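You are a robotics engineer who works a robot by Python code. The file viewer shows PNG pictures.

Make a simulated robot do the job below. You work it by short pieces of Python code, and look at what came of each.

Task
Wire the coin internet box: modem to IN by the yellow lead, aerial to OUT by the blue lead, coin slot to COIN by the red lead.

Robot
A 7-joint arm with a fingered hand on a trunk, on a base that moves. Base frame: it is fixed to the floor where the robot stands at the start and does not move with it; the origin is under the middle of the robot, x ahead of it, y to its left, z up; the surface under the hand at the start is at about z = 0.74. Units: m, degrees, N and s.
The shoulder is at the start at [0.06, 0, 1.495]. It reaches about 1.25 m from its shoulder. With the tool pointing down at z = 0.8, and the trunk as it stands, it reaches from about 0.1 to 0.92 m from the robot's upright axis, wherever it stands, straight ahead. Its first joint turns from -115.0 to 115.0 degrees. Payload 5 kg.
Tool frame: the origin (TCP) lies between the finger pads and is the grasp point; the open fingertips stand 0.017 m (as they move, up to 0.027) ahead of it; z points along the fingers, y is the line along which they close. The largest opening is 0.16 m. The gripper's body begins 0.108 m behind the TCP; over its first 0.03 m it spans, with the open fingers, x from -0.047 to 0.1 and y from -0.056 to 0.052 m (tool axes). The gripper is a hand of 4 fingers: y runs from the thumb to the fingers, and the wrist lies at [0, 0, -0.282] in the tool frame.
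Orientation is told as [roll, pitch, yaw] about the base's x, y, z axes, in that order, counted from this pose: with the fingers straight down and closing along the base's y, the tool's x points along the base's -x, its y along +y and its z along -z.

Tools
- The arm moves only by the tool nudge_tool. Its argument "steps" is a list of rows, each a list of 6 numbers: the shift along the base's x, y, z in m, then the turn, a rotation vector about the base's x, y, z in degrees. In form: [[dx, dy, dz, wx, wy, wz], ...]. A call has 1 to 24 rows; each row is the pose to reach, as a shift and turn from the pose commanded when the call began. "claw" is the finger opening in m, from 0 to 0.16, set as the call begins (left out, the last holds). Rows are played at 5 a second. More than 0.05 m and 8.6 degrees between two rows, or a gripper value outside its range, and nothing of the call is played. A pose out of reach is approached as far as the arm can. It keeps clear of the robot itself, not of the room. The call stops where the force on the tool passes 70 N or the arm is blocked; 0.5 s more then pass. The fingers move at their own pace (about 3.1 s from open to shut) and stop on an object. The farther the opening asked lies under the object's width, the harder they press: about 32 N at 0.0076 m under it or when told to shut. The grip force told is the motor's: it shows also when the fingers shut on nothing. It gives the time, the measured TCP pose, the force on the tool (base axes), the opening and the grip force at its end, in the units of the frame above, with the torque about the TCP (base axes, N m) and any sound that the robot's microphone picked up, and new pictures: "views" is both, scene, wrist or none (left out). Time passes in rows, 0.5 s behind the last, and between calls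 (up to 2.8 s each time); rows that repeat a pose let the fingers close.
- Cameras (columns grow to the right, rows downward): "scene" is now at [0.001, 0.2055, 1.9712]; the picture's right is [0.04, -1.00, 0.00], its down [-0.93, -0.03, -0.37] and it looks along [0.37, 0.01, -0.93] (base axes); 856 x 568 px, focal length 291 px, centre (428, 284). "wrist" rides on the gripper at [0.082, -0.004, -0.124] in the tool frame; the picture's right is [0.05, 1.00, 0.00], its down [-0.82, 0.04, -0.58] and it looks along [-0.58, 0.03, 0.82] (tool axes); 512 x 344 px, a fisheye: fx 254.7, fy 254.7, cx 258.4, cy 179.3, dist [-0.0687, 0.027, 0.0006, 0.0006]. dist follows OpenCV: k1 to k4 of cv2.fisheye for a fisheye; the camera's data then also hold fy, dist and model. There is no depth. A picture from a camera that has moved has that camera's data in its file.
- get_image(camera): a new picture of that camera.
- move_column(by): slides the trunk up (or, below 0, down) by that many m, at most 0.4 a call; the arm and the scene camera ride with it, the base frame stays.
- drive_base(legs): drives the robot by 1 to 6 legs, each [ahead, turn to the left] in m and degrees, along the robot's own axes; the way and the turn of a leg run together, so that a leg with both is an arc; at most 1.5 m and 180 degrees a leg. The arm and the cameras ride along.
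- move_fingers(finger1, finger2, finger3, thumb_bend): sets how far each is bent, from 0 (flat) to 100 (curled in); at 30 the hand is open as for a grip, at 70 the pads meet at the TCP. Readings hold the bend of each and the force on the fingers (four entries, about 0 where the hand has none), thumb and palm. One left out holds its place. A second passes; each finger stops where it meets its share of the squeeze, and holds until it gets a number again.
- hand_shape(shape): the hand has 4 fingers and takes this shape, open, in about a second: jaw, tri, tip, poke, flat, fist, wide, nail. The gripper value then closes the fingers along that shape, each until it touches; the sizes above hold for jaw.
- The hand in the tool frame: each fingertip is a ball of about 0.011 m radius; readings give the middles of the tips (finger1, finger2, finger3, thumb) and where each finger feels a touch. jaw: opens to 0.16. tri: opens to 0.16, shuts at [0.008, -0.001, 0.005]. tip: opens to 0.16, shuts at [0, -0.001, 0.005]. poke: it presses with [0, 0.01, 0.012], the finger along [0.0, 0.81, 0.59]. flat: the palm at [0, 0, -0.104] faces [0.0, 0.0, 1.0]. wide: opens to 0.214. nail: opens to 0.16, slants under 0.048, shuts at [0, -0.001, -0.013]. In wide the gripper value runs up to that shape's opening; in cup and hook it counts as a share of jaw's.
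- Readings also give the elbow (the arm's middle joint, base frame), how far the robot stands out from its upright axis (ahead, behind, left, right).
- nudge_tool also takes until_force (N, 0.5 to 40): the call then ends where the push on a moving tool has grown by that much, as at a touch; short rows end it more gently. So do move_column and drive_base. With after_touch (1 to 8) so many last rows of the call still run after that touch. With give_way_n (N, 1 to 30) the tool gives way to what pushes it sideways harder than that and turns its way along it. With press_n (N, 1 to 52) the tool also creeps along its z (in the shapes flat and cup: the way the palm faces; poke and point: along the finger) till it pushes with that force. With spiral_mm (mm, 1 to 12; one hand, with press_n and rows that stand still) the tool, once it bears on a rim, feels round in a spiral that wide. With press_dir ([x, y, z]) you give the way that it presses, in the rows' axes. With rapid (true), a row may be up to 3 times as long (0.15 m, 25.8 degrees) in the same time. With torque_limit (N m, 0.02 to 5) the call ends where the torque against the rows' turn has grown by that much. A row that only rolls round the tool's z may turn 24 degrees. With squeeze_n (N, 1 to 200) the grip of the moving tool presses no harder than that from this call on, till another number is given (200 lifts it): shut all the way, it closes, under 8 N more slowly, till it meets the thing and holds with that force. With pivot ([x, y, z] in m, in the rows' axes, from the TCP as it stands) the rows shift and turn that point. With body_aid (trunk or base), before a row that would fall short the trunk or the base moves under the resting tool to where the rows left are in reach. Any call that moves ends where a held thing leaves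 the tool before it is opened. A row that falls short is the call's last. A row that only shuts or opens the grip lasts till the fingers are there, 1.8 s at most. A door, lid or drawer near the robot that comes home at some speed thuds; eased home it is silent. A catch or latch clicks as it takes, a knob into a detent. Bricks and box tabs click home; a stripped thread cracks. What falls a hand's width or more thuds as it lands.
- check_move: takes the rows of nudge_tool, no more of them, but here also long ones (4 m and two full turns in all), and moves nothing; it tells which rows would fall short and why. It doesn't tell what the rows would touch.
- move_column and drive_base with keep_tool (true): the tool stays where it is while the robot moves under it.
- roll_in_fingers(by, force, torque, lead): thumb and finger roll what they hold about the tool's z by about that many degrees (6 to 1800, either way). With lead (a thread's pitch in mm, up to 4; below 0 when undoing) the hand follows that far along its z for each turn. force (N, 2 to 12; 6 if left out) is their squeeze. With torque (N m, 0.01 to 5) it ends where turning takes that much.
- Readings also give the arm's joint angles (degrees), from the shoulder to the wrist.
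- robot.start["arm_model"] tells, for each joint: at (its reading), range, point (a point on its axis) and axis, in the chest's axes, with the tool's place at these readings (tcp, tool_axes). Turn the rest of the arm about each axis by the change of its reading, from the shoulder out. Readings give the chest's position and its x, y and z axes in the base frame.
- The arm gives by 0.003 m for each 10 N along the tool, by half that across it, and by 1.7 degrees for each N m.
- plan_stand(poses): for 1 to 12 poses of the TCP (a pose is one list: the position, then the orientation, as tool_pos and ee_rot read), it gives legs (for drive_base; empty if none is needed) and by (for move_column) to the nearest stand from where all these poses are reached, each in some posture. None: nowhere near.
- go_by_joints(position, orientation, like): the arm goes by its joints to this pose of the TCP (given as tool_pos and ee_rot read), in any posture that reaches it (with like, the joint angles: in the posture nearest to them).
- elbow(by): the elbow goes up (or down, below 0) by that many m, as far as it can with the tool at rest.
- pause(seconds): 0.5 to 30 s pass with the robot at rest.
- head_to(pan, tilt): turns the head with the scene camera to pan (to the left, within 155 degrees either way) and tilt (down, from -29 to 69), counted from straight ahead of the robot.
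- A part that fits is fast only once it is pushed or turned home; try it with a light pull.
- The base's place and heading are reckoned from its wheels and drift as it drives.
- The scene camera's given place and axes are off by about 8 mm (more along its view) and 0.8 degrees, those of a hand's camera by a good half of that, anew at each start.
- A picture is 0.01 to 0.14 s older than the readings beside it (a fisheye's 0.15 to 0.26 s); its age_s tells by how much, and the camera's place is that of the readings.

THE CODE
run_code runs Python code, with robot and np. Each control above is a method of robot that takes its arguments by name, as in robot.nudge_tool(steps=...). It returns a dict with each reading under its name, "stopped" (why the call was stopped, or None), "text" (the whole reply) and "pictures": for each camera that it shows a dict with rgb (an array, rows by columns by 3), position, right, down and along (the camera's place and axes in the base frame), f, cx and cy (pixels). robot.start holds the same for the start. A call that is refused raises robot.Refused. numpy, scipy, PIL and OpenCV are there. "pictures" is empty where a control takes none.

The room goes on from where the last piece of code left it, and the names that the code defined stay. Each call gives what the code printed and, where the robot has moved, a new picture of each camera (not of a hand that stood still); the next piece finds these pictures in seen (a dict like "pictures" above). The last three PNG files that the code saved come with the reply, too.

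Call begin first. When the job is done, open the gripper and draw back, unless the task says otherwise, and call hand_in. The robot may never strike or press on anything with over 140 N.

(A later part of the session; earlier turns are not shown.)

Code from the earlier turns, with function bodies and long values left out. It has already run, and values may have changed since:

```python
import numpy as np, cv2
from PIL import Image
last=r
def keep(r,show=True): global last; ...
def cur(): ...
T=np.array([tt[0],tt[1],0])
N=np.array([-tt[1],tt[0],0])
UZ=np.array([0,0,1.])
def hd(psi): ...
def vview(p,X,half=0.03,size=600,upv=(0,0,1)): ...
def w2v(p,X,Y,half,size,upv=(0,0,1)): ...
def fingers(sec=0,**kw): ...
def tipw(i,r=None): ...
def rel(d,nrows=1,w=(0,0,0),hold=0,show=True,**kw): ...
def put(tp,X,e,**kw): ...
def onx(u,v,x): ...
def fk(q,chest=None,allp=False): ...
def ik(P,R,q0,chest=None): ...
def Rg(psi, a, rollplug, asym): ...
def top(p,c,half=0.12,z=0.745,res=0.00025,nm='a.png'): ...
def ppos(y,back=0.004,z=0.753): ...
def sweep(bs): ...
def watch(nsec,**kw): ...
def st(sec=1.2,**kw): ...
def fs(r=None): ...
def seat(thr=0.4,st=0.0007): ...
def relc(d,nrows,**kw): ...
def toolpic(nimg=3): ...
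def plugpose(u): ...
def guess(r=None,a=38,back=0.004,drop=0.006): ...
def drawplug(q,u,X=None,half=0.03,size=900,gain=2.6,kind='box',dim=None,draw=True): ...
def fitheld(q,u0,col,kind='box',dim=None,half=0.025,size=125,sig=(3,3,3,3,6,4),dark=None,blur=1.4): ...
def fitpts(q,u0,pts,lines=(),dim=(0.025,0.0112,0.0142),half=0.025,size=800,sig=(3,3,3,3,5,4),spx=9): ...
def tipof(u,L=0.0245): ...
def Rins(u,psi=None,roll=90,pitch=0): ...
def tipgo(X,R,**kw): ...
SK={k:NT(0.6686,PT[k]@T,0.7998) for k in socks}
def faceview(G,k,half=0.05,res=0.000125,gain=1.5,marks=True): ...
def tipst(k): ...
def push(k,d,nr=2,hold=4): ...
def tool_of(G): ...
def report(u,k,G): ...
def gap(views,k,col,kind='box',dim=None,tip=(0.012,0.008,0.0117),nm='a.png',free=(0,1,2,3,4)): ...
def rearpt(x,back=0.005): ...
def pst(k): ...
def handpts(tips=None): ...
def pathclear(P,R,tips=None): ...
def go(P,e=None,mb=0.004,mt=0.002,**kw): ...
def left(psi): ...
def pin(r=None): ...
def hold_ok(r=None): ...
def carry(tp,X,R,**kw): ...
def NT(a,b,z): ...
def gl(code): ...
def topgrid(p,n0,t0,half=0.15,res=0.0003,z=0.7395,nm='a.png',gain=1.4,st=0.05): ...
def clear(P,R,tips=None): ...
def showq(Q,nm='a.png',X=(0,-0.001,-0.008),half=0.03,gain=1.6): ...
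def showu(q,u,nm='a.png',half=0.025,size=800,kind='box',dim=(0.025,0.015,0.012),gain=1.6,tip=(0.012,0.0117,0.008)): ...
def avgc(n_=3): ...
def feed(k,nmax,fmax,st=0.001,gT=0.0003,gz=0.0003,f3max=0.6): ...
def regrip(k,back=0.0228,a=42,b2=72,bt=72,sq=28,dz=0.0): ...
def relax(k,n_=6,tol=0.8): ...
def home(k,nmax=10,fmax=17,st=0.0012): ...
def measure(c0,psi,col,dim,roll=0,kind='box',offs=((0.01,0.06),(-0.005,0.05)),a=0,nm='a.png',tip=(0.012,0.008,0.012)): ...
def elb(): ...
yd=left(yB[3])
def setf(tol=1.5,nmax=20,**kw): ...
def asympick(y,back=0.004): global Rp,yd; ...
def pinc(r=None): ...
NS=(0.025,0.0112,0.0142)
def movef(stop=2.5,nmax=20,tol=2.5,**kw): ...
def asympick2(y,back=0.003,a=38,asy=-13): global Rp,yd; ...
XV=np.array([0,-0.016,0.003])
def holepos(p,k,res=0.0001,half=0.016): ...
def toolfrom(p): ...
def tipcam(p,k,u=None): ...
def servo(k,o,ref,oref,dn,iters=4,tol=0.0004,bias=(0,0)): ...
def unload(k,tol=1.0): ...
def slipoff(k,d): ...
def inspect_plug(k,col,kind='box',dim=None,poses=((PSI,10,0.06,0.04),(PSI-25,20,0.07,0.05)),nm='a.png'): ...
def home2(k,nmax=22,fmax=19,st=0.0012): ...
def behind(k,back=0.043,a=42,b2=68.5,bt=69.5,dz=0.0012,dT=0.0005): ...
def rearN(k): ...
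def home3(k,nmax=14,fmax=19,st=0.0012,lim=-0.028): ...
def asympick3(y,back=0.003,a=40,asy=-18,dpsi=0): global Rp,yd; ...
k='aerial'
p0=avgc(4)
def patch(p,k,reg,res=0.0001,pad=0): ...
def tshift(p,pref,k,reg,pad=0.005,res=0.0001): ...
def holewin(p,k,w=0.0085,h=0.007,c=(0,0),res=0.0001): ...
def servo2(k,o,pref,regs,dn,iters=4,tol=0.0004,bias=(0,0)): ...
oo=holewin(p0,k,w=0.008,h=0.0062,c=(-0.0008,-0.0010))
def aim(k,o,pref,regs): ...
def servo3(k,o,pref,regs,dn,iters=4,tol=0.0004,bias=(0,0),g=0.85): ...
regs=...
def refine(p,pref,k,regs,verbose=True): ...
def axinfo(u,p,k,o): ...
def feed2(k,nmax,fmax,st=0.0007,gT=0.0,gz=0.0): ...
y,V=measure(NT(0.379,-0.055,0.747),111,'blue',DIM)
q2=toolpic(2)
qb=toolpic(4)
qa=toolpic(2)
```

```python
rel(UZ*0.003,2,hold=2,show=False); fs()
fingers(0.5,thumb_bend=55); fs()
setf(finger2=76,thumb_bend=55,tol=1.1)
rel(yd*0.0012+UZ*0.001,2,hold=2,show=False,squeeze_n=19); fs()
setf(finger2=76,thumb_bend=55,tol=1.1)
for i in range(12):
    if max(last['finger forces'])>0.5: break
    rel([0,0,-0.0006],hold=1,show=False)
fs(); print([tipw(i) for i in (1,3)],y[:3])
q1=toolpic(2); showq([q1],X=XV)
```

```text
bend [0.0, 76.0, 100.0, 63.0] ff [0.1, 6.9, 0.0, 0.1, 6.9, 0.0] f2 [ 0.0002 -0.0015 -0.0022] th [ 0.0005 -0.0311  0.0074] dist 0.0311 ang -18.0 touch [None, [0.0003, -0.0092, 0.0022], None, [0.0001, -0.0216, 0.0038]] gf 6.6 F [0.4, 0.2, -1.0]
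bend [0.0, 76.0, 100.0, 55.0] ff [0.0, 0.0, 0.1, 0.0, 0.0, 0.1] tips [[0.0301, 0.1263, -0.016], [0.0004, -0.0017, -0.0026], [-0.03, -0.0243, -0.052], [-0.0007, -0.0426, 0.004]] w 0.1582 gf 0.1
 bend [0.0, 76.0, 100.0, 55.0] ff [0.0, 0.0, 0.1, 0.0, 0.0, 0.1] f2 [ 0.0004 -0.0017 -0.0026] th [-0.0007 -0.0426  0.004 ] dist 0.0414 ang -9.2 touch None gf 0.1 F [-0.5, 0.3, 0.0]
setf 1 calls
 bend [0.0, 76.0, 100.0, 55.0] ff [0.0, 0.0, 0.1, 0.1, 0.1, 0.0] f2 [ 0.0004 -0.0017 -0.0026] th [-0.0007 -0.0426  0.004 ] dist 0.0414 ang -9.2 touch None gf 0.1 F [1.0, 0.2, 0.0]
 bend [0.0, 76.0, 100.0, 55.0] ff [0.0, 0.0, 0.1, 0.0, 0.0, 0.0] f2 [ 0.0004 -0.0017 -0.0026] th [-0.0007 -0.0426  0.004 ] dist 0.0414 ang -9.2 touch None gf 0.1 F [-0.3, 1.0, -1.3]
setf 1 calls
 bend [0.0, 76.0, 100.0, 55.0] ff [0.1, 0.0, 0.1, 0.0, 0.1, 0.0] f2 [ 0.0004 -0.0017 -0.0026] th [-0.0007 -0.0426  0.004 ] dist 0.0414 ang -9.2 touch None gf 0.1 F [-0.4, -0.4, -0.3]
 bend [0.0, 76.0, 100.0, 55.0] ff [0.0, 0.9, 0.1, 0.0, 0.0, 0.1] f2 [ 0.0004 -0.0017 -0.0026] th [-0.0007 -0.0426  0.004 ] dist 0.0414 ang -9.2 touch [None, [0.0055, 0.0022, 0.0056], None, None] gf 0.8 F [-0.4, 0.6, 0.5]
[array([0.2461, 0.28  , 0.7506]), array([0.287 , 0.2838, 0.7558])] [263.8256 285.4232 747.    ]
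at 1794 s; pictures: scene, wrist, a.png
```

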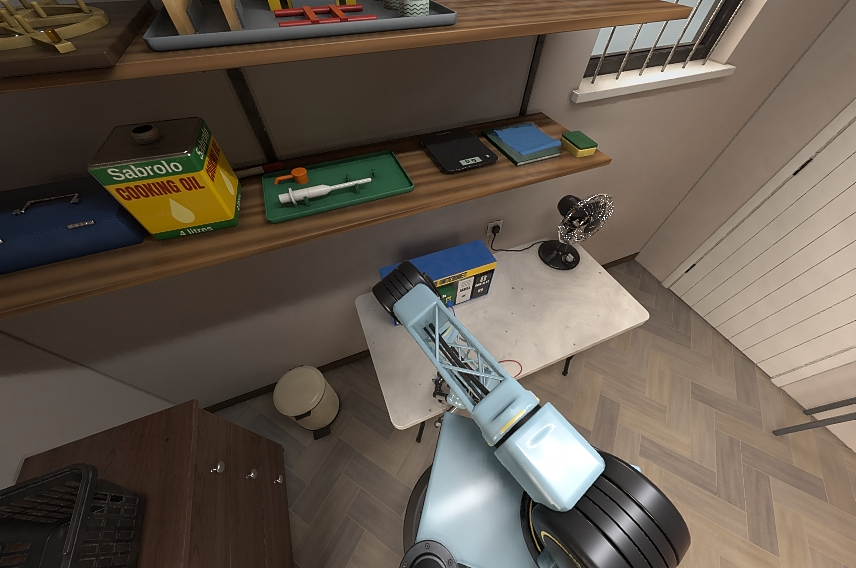

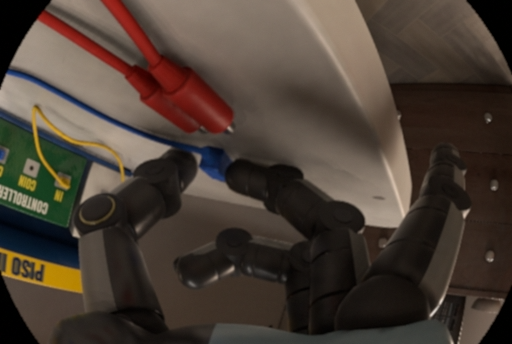

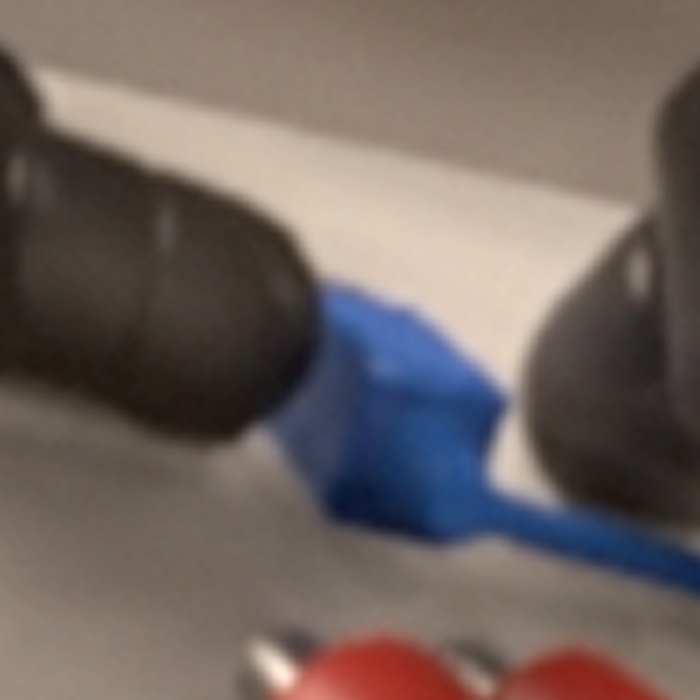

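```python
rel(-UZ*0.0008-yd*0.0008,1,hold=2,show=False); fs()
fingers(0.5,thumb_bend=72); fs(); print([tipw(i) for i in (1,3)])
q1=toolpic(2)
relc(UZ*0.005,4,show=False,mt=-0.03); rel([0,0,0],hold=2,show=False); fs()
qa=toolpic(2)
relc(UZ*0.006,3,show=False,mt=-0.03)
for i in range(4):
    rel(N*0.0007*(1 if i%2 else -1),1,hold=4,show=False); fs()
qb=toolpic(4); showq([q1,qa,qb],X=XV)
showu(qb,np.array([2.5,-15,3,-11,42,0.]),nm='b.png',dim=NS,tip=(0.012,0.008,0.0117),gain=2.2)
```

```text
bend [0.0, 76.0, 100.0, 55.0] ff [0.1, 4.2, 0.0, 0.0, 0.0, 0.1] f2 [ 0.0004 -0.0017 -0.0026] th [-0.0007 -0.0426  0.004 ] dist 0.0414 ang -9.2 touch [None, [0.0054, 0.0018, 0.0062], None, None] gf 2.0 F [-0.8, 0.2, 5.1]
bend [0.0, 75.0, 100.0, 64.0] ff [0.0, 5.9, 0.0, 0.0, 17.3, 0.1] tips [[0.0301, 0.1263, -0.016], [0.0002, 0.0008, -0.0028], [-0.03, -0.0243, -0.052], [-0.0005, -0.0302, 0.006]] w 0.1454 gf 11.0
 bend [0.0, 75.0, 100.0, 64.0] ff [0.0, 5.9, 0.0, 0.0, 17.3, 0.1] f2 [ 0.0002  0.0008 -0.0028] th [-0.0005 -0.0302  0.006 ] dist 0.0322 ang -15.8 touch [None, [0.0, -0.0068, 0.0015], None, [0.0045, -0.0284, 0.0134]] gf 11.0 F [4.2, -0.7, 11.4]
[array([0.2458, 0.2799, 0.7529]), array([0.2775, 0.2851, 0.7546])]
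 bend [0.0, 75.0, 100.0, 65.0] ff [0.0, 9.6, 0.0, 0.0, 9.8, 0.0] f2 [ 0.0007  0.0025 -0.0014] th [ 0.0001 -0.0283  0.0065] dist 0.0318 ang -14.4 touch [None, [-0.0008, -0.0058, 0.0022], None, [-0.0002, -0.019, 0.0043]] gf 9.9 F [-0.7, -0.2, 0.2]
 bend [0.0, 74.0, 100.0, 65.0] ff [0.0, 9.8, 0.0, 0.0, 11.4, 0.0] f2 [ 0.0007  0.0025 -0.0014] th [ 0.0002 -0.0271  0.0074] dist 0.0309 ang -16.6 touch [None, [0.0005, -0.0053, 0.0023], None, [0.0015, -0.0205, 0.0054]] gf 11.0 F [0.4, -0.6, 0.9]
 bend [0.0, 74.0, 100.0, 65.0] ff [0.1, 10.3, 0.0, 0.0, 10.4, 0.0] f2 [ 0.0007  0.0025 -0.0014] th [ 0.0002 -0.0271  0.0074] dist 0.0309 ang -16.6 touch [None, [0.0003, -0.0052, 0.0022], None, [0.0001, -0.0177, 0.0041]] gf 10.3 F [0.1, 0.0, 0.1]
 bend [0.0, 74.0, 100.0, 65.0] ff [0.1, 10.4, 0.0, 0.1, 10.3, 0.1] f2 [ 0.0007  0.0025 -0.0014] th [ 0.0002 -0.0271  0.0074] dist 0.0309 ang -16.6 touch [None, [-0.0004, -0.0052, 0.0016], None, [0.0001, -0.0175, 0.0037]] gf 10.2 F [-0.5, -0.2, -0.4]
 bend [0.0, 74.0, 100.0, 65.0] ff [0.1, 10.3, 0.0, 0.0, 10.4, 0.0] f2 [ 0.0007  0.0025 -0.0014] th [ 0.0002 -0.0271  0.0074] dist 0.0309 ang -16.6 touch [None, [0.0, -0.0049, 0.0022], None, [-0.0004, -0.018, 0.0049]] gf 10.0 F [-0.4, 0.2, 0.3]
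 bend [0.0, 74.0, 100.0, 65.0] ff [0.0, 10.4, 0.0, 0.0, 10.5, 0.1] f2 [ 0.0007  0.0025 -0.0014] th [ 0.0002 -0.0271  0.0074] dist 0.0309 ang -16.6 touch [None, [-0.0006, -0.0048, 0.0011], None, [-0.0006, -0.018, 0.0039]] gf 10.3 F [-0.5, 1.3, 0.9]
 bend [0.0, 74.0, 100.0, 65.0] ff [0.0, 10.4, 0.0, 0.1, 10.4, 0.1] f2 [ 0.0007  0.0025 -0.0014] th [ 0.0002 -0.0271  0.0074] dist 0.0309 ang -16.6 touch [None, [-0.0011, -0.0043, 0.0019], None, [0.0004, -0.0181, 0.004]] gf 10.4 F [-1.1, -0.1, -0.5]
at 1804 s; pictures: scene, wrist, a.png, b.png
```

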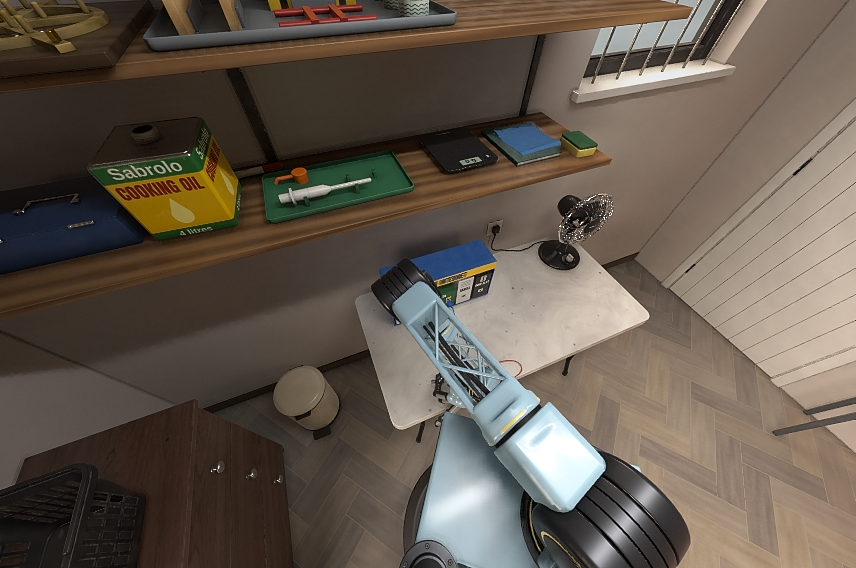

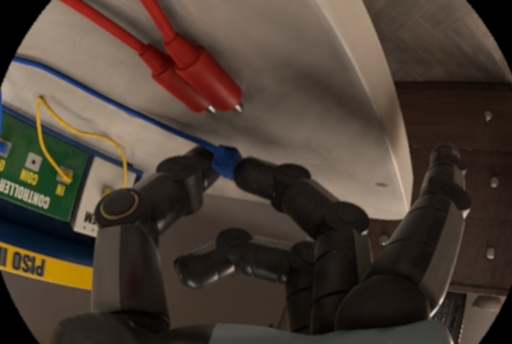

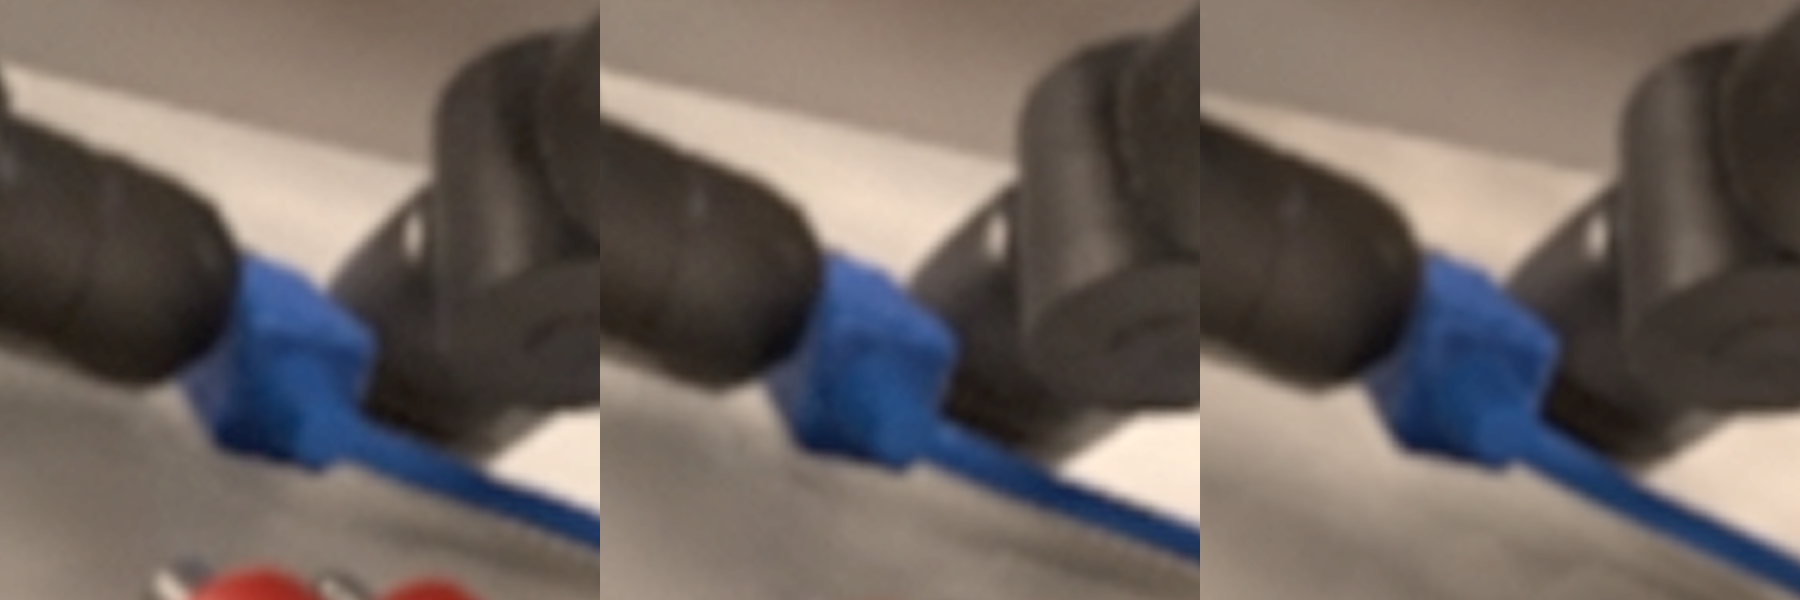

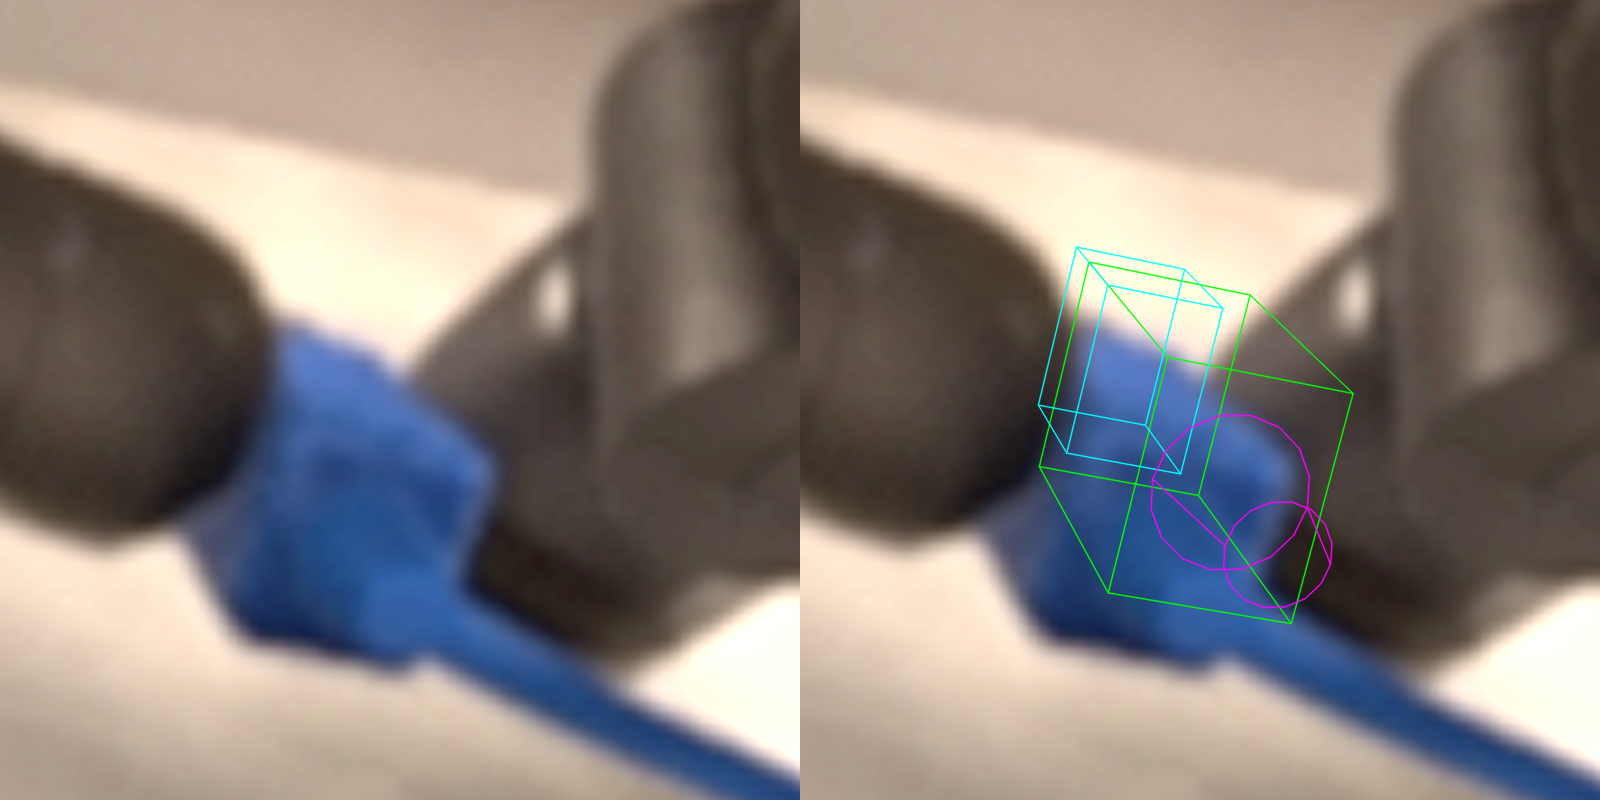

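```python
keep(robot.pause(seconds=5),False); fs()
q3=toolpic(4)
pts=[('rBL',(236,642)),('rTR',(502,460)),('fTR',(386,351)),('fBL',(181,540)),('boot',(410,615))]
lines=[('fTL','fTR',(300,321)),('fTL','fTR',(350,339)),('rBL','rBR',(290,651)),('rBL','rBR',(380,673)),('fBL','rBL',(208,590)),('rTR','rBR',(480,530))]
uh=fitpts(qb,np.array([3,-11.5,6.5,-15,41,0.]),pts,lines,dim=(0.025,0.0116,0.0146),sig=(2,3,2,3,5,4))
showu(q3,uh,nm='b.png',dim=(0.025,0.0116,0.0146),tip=(0.012,0.008,0.0117),gain=2.2)
showq([qb,q3],X=XV); print(tipof(uh))
```

```text
bend [0.0, 74.0, 100.0, 65.0] ff [0.0, 10.4, 0.0, 0.0, 10.4, 0.0] f2 [ 0.0007  0.0025 -0.0014] th [ 0.0002 -0.0271  0.0074] dist 0.0309 ang -16.6 touch [None, [-0.0004, -0.0051, 0.0021], None, [0.0003, -0.0172, 0.0044]] gf 9.5 F [0.3, 0.3, -0.1]
held [  4.5621 -11.7735   6.6181 -14.6364  42.9649  -1.5259] sd [0.8581 0.2484 1.3864 1.7229 0.7377 1.4319] res [ 0.6  0.5 -0.4 -0.9  1.2  0.  -0.7 -2.4  0.7 -0.4 -1.2 -0.1 -0.9 -0.2  0.6 -0.9  0.8 -0.1  0.1  0.1  0.4 -0.4]
[-0.0134 -0.0082  0.0229]
at 1809 s; pictures: scene, wrist, b.png, a.png
```

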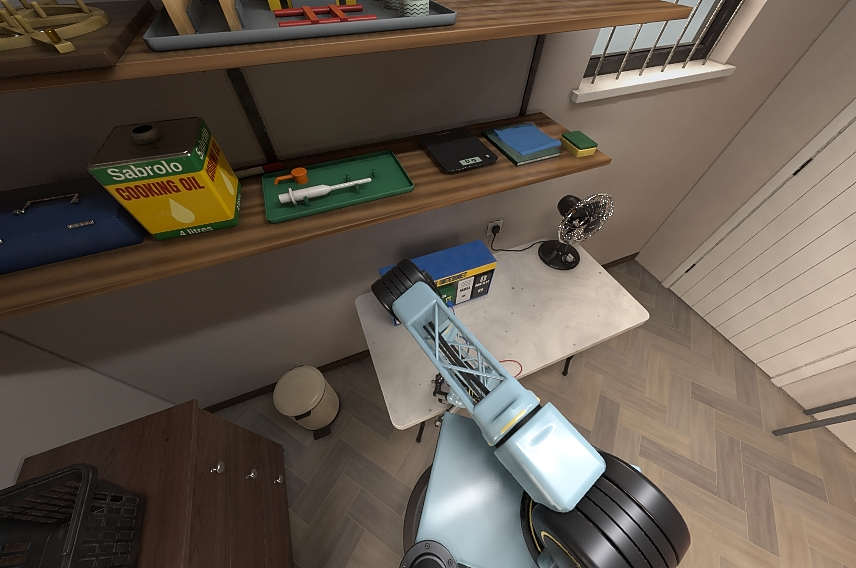

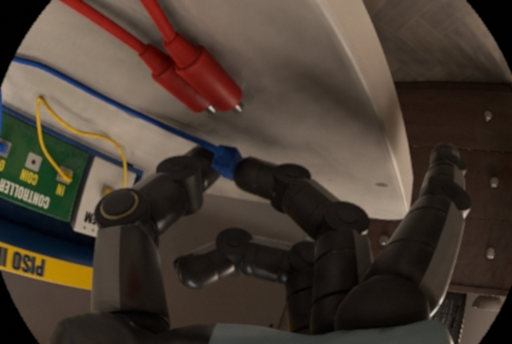

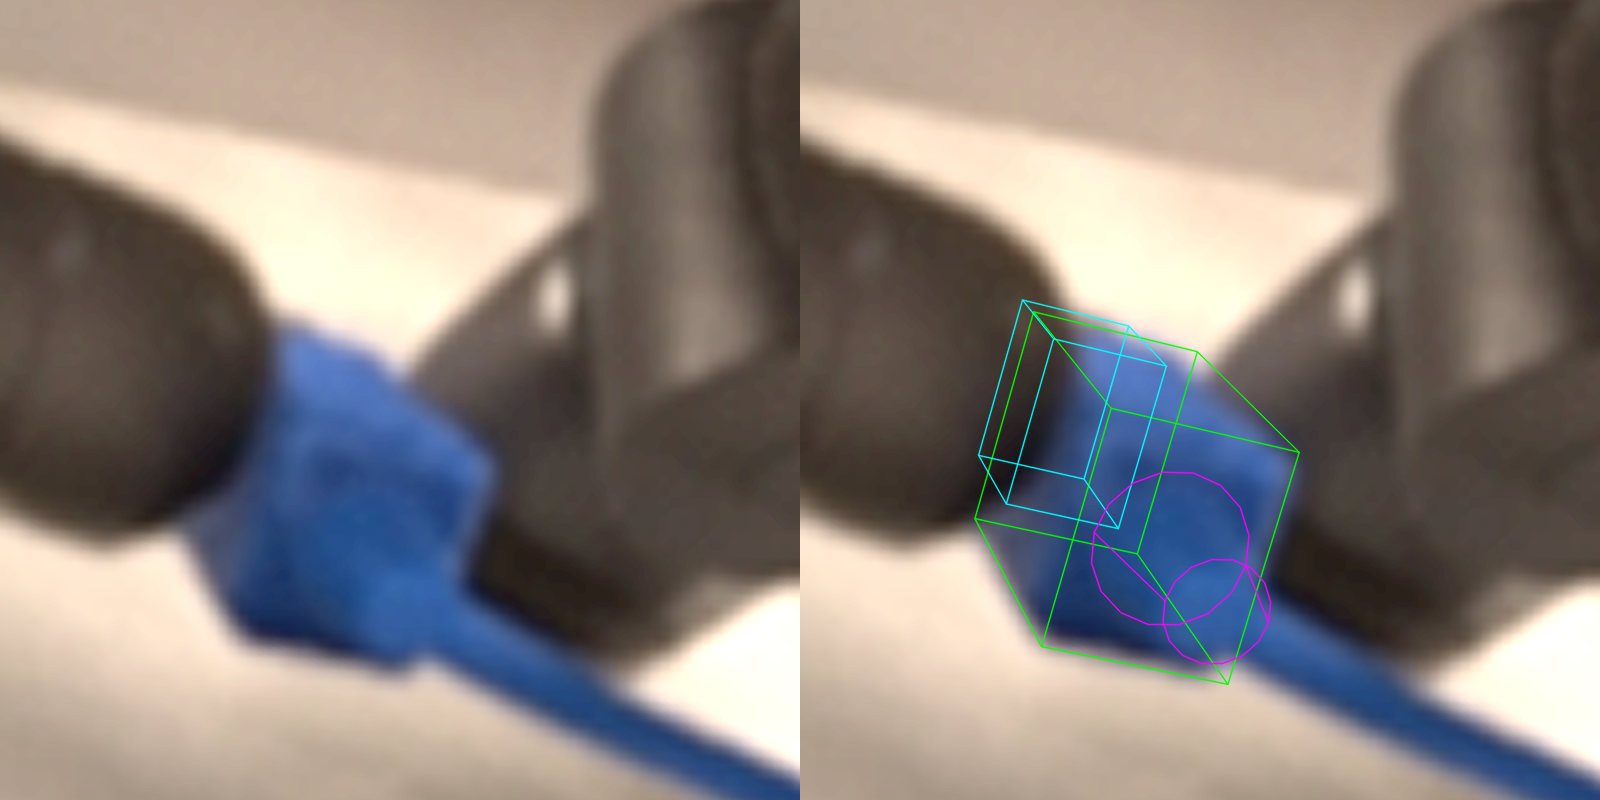

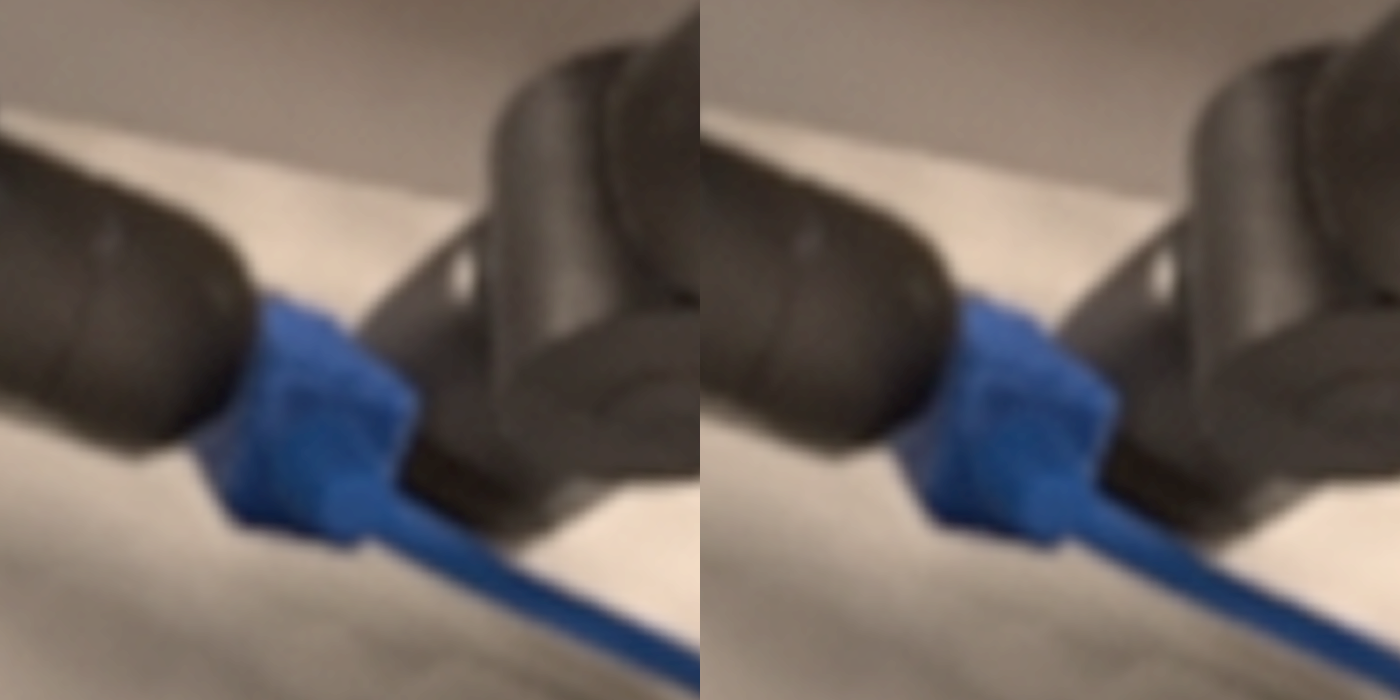

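```python
c_,_=plugpose(uh); DM=(0.025,0.0116,0.0146); TPN=(0.012,0.008,0.0117)
relc(UZ*0.045,4,show=False,mt=-0.03)
carry(c_,NT(0.44,0.03,0.82),Rins(uh,psi=65,roll=0),show=False); fs()
carry(c_,NT(0.50,0.12,0.825),Rins(uh,roll=20),show=False)
carry(c_,NT(0.54,0.17,0.825),Rins(uh,roll=55),show=False)
Ri=Rins(uh,roll=90)
carry(c_,NT(0.57,0.184,0.82),Ri,show=False); fs(); elb()
carry(tipof(uh),SK[k]-N*0.012-T*0.001,Ri,step=0.01,show=False,mt=-0.002); fs(); print(clear(*cur()))
m,p=servo3(k,oo,p0,regs,0.005,iters=5,bias=(0.0002,0.0006))
q4=toolpic(4); showu(q4,uh,nm='b.png',dim=DM,tip=TPN,gain=1.8)
```

```text
bend [0.0, 74.0, 100.0, 65.0] ff [0.0, 10.4, 0.0, 0.1, 10.5, 0.1] f2 [ 0.0007  0.0025 -0.0014] th [ 0.0002 -0.0271  0.0074] dist 0.0309 ang -16.6 touch [None, [0.0004, -0.0045, 0.0018], None, [0.0005, -0.0176, 0.0039]] gf 10.6 F [0.1, -0.3, 1.0]
 bend [0.0, 74.0, 100.0, 65.0] ff [0.0, 10.4, 0.0, 0.0, 10.4, 0.0] f2 [ 0.0007  0.0025 -0.0014] th [ 0.0002 -0.0271  0.0074] dist 0.0309 ang -16.6 touch [None, [-0.0008, -0.0053, 0.0025], None, [-0.0005, -0.018, 0.0043]] gf 10.5 F [-0.1, -0.1, 0.2]
 bend [0.0, 74.0, 100.0, 65.0] ff [0.0, 10.3, 0.1, 0.0, 10.4, 0.0] f2 [ 0.0007  0.0025 -0.0014] th [ 0.0002 -0.0271  0.0074] dist 0.0309 ang -16.6 touch [None, [-0.0005, -0.0054, 0.001], None, [0.0001, -0.0185, 0.0035]] gf 10.1 F [0.2, 0.5, -0.2]
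elbow N,T,z 0.309 0.284 1.345 joints [3.7, 86.8, -4.0, 82.9, -90.4, -79.9, 9.7]
 bend [0.0, 74.0, 100.0, 65.0] ff [0.1, 10.3, 0.0, 0.1, 10.4, 0.1] f2 [ 0.0007  0.0025 -0.0014] th [ 0.0002 -0.0271  0.0074] dist 0.0309 ang -16.6 touch [None, [0.0003, -0.0053, 0.001], None, [0.0007, -0.0178, 0.0043]] gf 10.9 F [0.3, 0.8, -0.1]
((0.0188, 'th'), (0.0103, 'thk'))
   refine [0.99, 0.99, 0.99, 0.99, 0.94, 0.97, 0.85] d [-0.62  0.22 -0.73 -0.07  0.12 -0.05] rms px 0.06
   miss N,T,z mm [-12.59  -0.19   1.13]
   refine [0.99, 0.99, 0.99, 0.98, 0.91, 0.97, 0.98] d [-1.55 -0.82 -0.07 -0.1  -0.04 -0.21] rms px 0.09
   miss N,T,z mm [-5.14  1.3   0.28]
   refine [0.99, 0.99, 0.99, 0.99, 0.93, 0.96, 0.98] d [-1.62  0.92  0.17 -0.01 -0.03 -0.12] rms px 0.11
   miss N,T,z mm [-4.55  0.4   1.07]
   refine [0.99, 0.99, 0.99, 0.99, 0.92, 0.96, 0.98] d [-0.26 -0.14  0.2  -0.04 -0.1  -0.17] rms px 0.1
   miss N,T,z mm [-5.26 -0.1   0.57]
at 1826 s; pictures: scene, wrist, b.png
```

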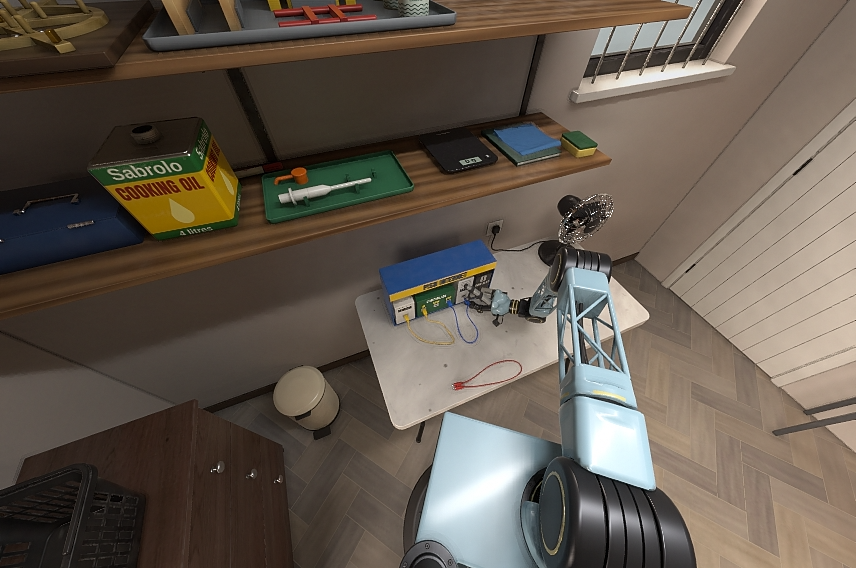

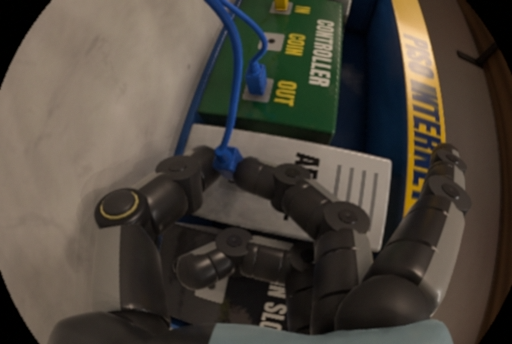

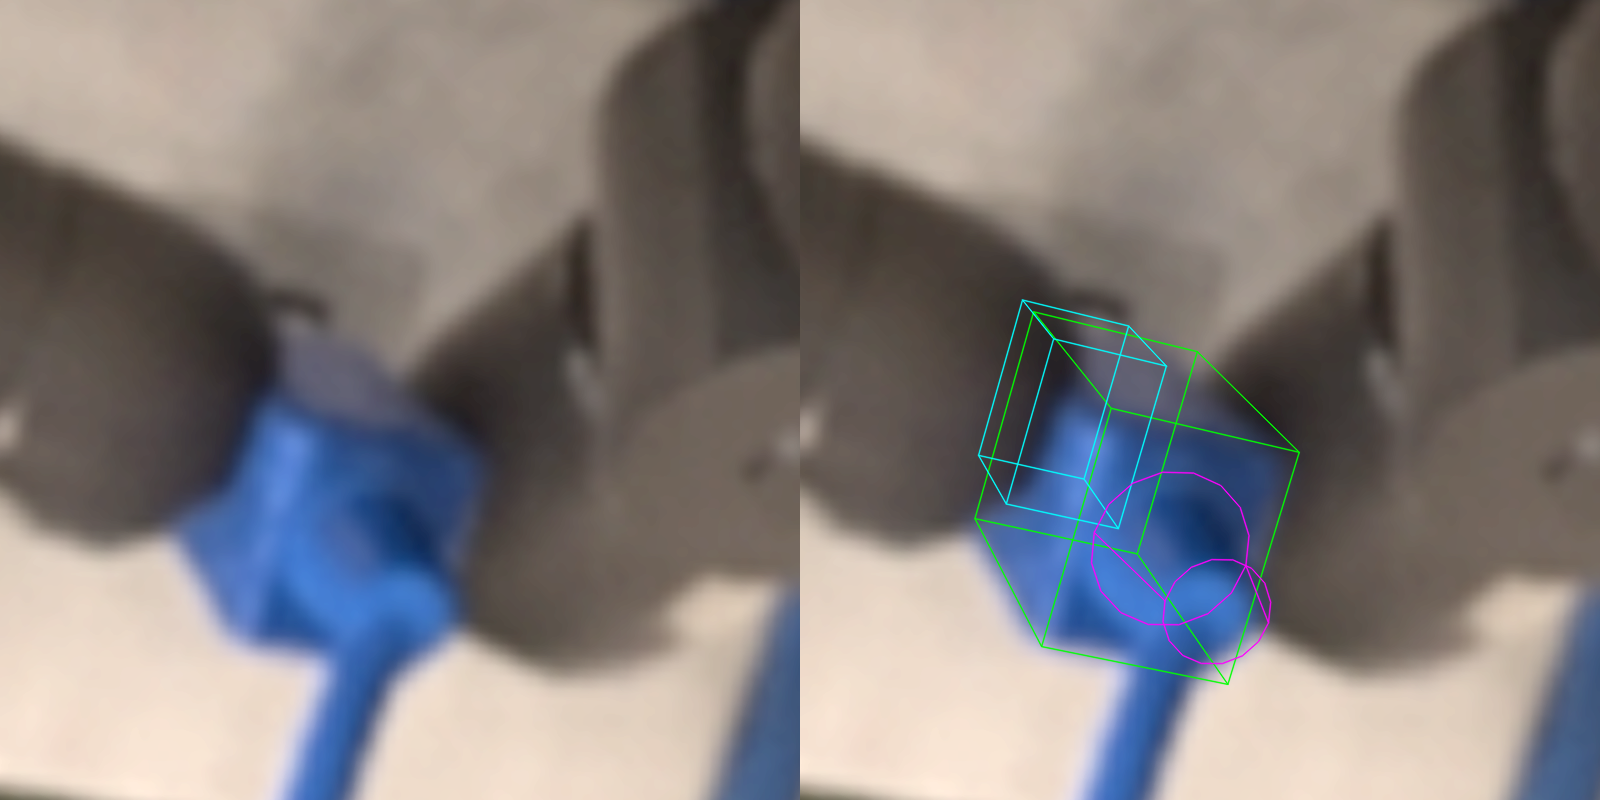

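```python
def showhole(p,q,u,k,o,wh=(0.0126,0.0083),nm='a.png',half=0.014,size=900,tip=(0.012,0.008,0.0117),gain=1.6,rnd=False,L=0.0245):
    P_,R_=toolfrom(p); c,Rp_=plugpose(u); X0=c+Rp_[:,0]*0.012; upv=(-1,0,0)
    im=np.clip(255*(vview(q,X0,half,size,upv).astype(float)/255*gain)**0.8,0,255).astype(np.uint8); im0=im.copy()
    cs=[(np.cos(a),np.sin(a)) for a in np.linspace(0,2*np.pi,24,endpoint=False)] if rnd else [(1,1),(1,-1),(-1,-1),(-1,1)]
    H=np.array([SK[k]+T*(o[0]+a*wh[0]/2)+UZ*(o[1]+b*wh[1]/2) for a,b in cs]); Ht=(H-P_)@R_
    Tt=np.array([c+Rp_@np.array([L,a*tip[1]/2,b*tip[2]/2]) for a,b in cs])
    for Pt,col in((Ht,(255,0,0)),(Tt,(0,255,255))):
        cv2.polylines(im,[np.round(w2v(q,X0,Pt,half,size,upv)*16).astype(np.int32)],True,col,1,cv2.LINE_AA,4)
    Image.fromarray(np.hstack([im0,im])).save(nm)
showhole(p,q4,uh,k,oo)
```

```text
at 1826 s; pictures: a.png
```

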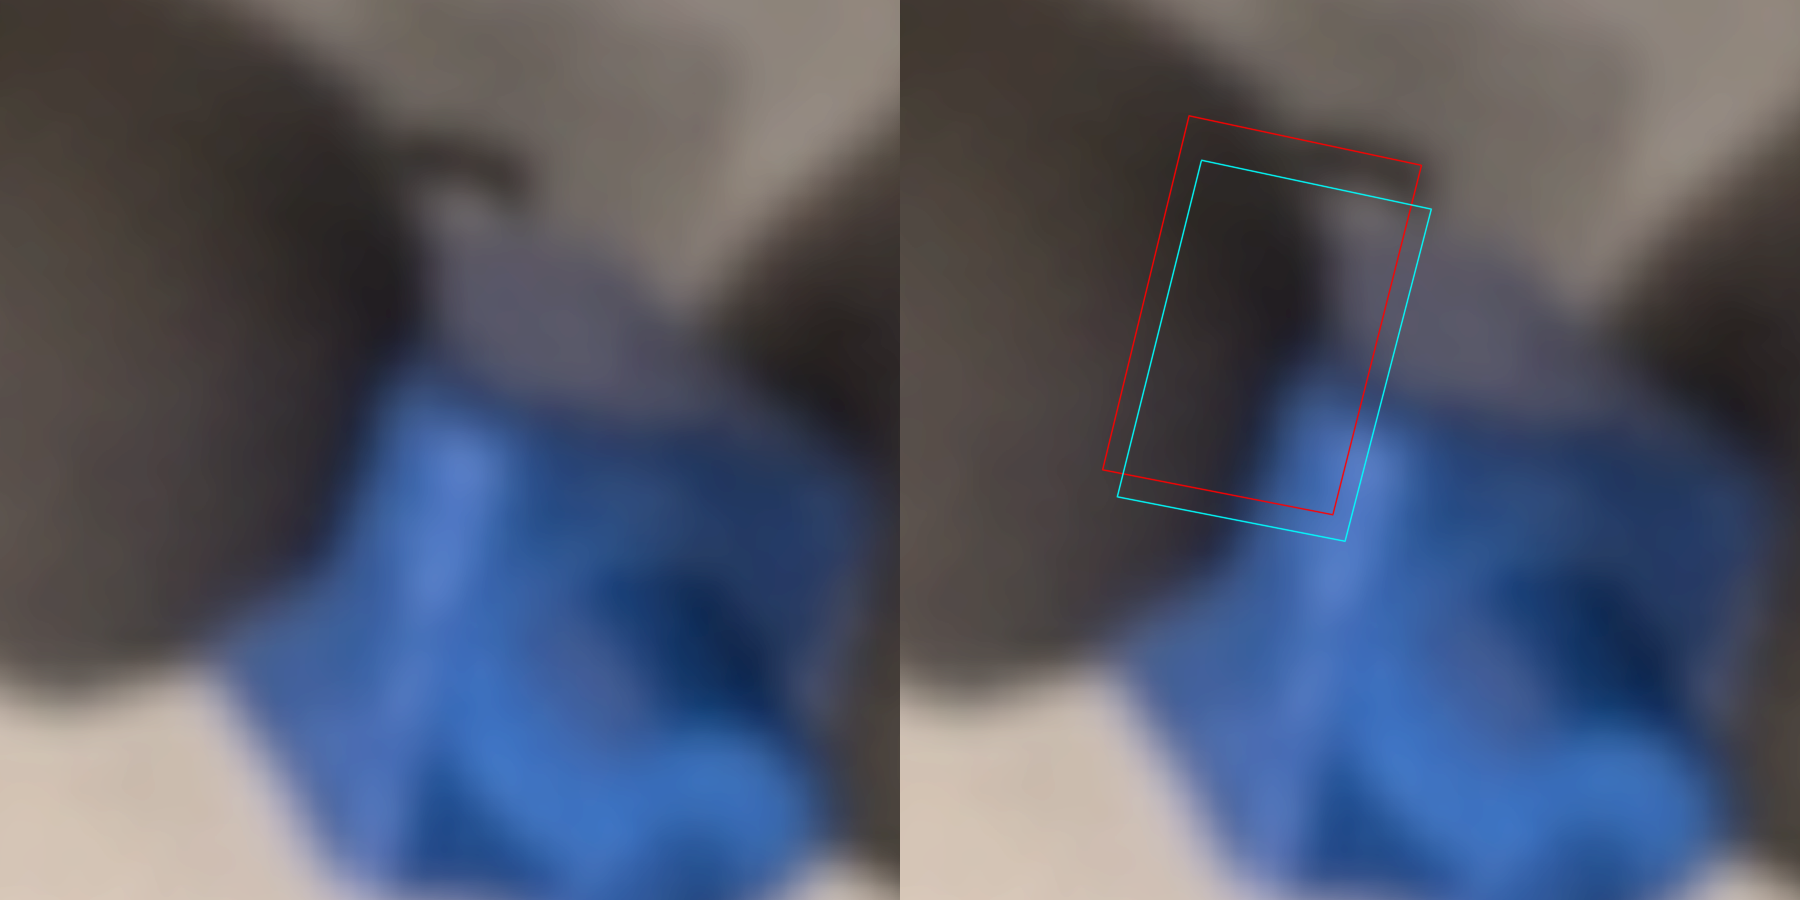

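```python
rel(N*0.002+T*0.0003,2,hold=4,show=False)
m,p=aim(k,oo,p0,regs)
F=feed2(k,7,2.6,st=0.0008)
m,p=aim(k,oo,p0,regs)
q5=toolpic(3); showu(q5,uh,nm='b.png',dim=DM,tip=TPN,gain=1.8); showhole(p,q5,uh,k,oo)
```

```text
refine [1.0, 0.99, 0.99, 0.98, 0.92, 0.96, 0.98] d [-1.04  0.58  0.28 -0.05 -0.   -0.2 ] rms px 0.09
   miss N,T,z mm [-3.15 -0.35  0.3 ]
 tip rel socket N,T,z mm -2.1 -1.0 0.0  F N,T,z -0.1 0.0 -0.4  M 0.0 0.03 0.0 ff [0.1, 10.3, 0.1, 0.1, 10.4, 0.0] snd []
      f2,th [ 0.0007  0.0025 -0.0014] [ 0.0002 -0.0271  0.0074]
 tip rel socket N,T,z mm -1.2 -1.4 -0.5  F N,T,z 0.2 -0.1 0.1  M 0.02 -0.01 -0.01 ff [0.0, 10.3, 0.0, 0.0, 10.4, 0.1] snd []
      f2,th [ 0.0007  0.0025 -0.0014] [ 0.0002 -0.0271  0.0074]
 tip rel socket N,T,z mm -1.2 -1.3 -0.5  F N,T,z 0.1 0.3 -0.4  M 0.03 0.05 0.0 ff [0.0, 10.3, 0.0, 0.0, 10.4, 0.0] snd []
      f2,th [ 0.0007  0.0025 -0.0014] [ 0.0002 -0.0271  0.0074]
 tip rel socket N,T,z mm -0.2 -1.2 -0.4  F N,T,z -1.7 0.2 -1.2  M -0.05 -0.0 -0.01 ff [0.0, 10.1, 0.0, 0.1, 10.7, 0.0] snd []
      f2,th [ 0.0007  0.0025 -0.0014] [ 0.0002 -0.0271  0.0074]
 tip rel socket N,T,z mm -0.3 -1.3 -0.5  F N,T,z -0.9 -0.0 -0.4  M -0.0 -0.03 0.01 ff [0.0, 10.2, 0.0, 0.0, 10.7, 0.0] snd []
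      f2,th [ 0.0007  0.0025 -0.0014] [ 0.0002 -0.0271  0.0074]
 tip rel socket N,T,z mm 3.0 -2.0 -0.2  F N,T,z -2.5 -0.3 -2.0  M 0.0 -0.09 0.0 ff [0.0, 9.4, 0.0, 0.0, 11.6, 0.0] snd []
      f2,th [ 0.0007  0.0025 -0.0014] [ 0.0002 -0.0271  0.0074]
 tip rel socket N,T,z mm 2.4 -2.2 0.3  F N,T,z -2.7 0.6 -2.9  M -0.06 -0.11 -0.01 ff [0.0, 8.4, 0.1, 0.1, 11.2, 0.0] snd []
      f2,th [ 0.0007  0.0025 -0.0014] [ 0.0002 -0.0271  0.0074]
   refine [1.0, 0.99, 0.99, 0.98, 0.92, 0.96, 0.98] d [-0.59  0.02 -0.06 -0.03 -0.11 -0.18] rms px 0.09
   miss N,T,z mm [1.41 0.03 0.27]
at 1837 s; pictures: scene, wrist, b.png, a.png
```

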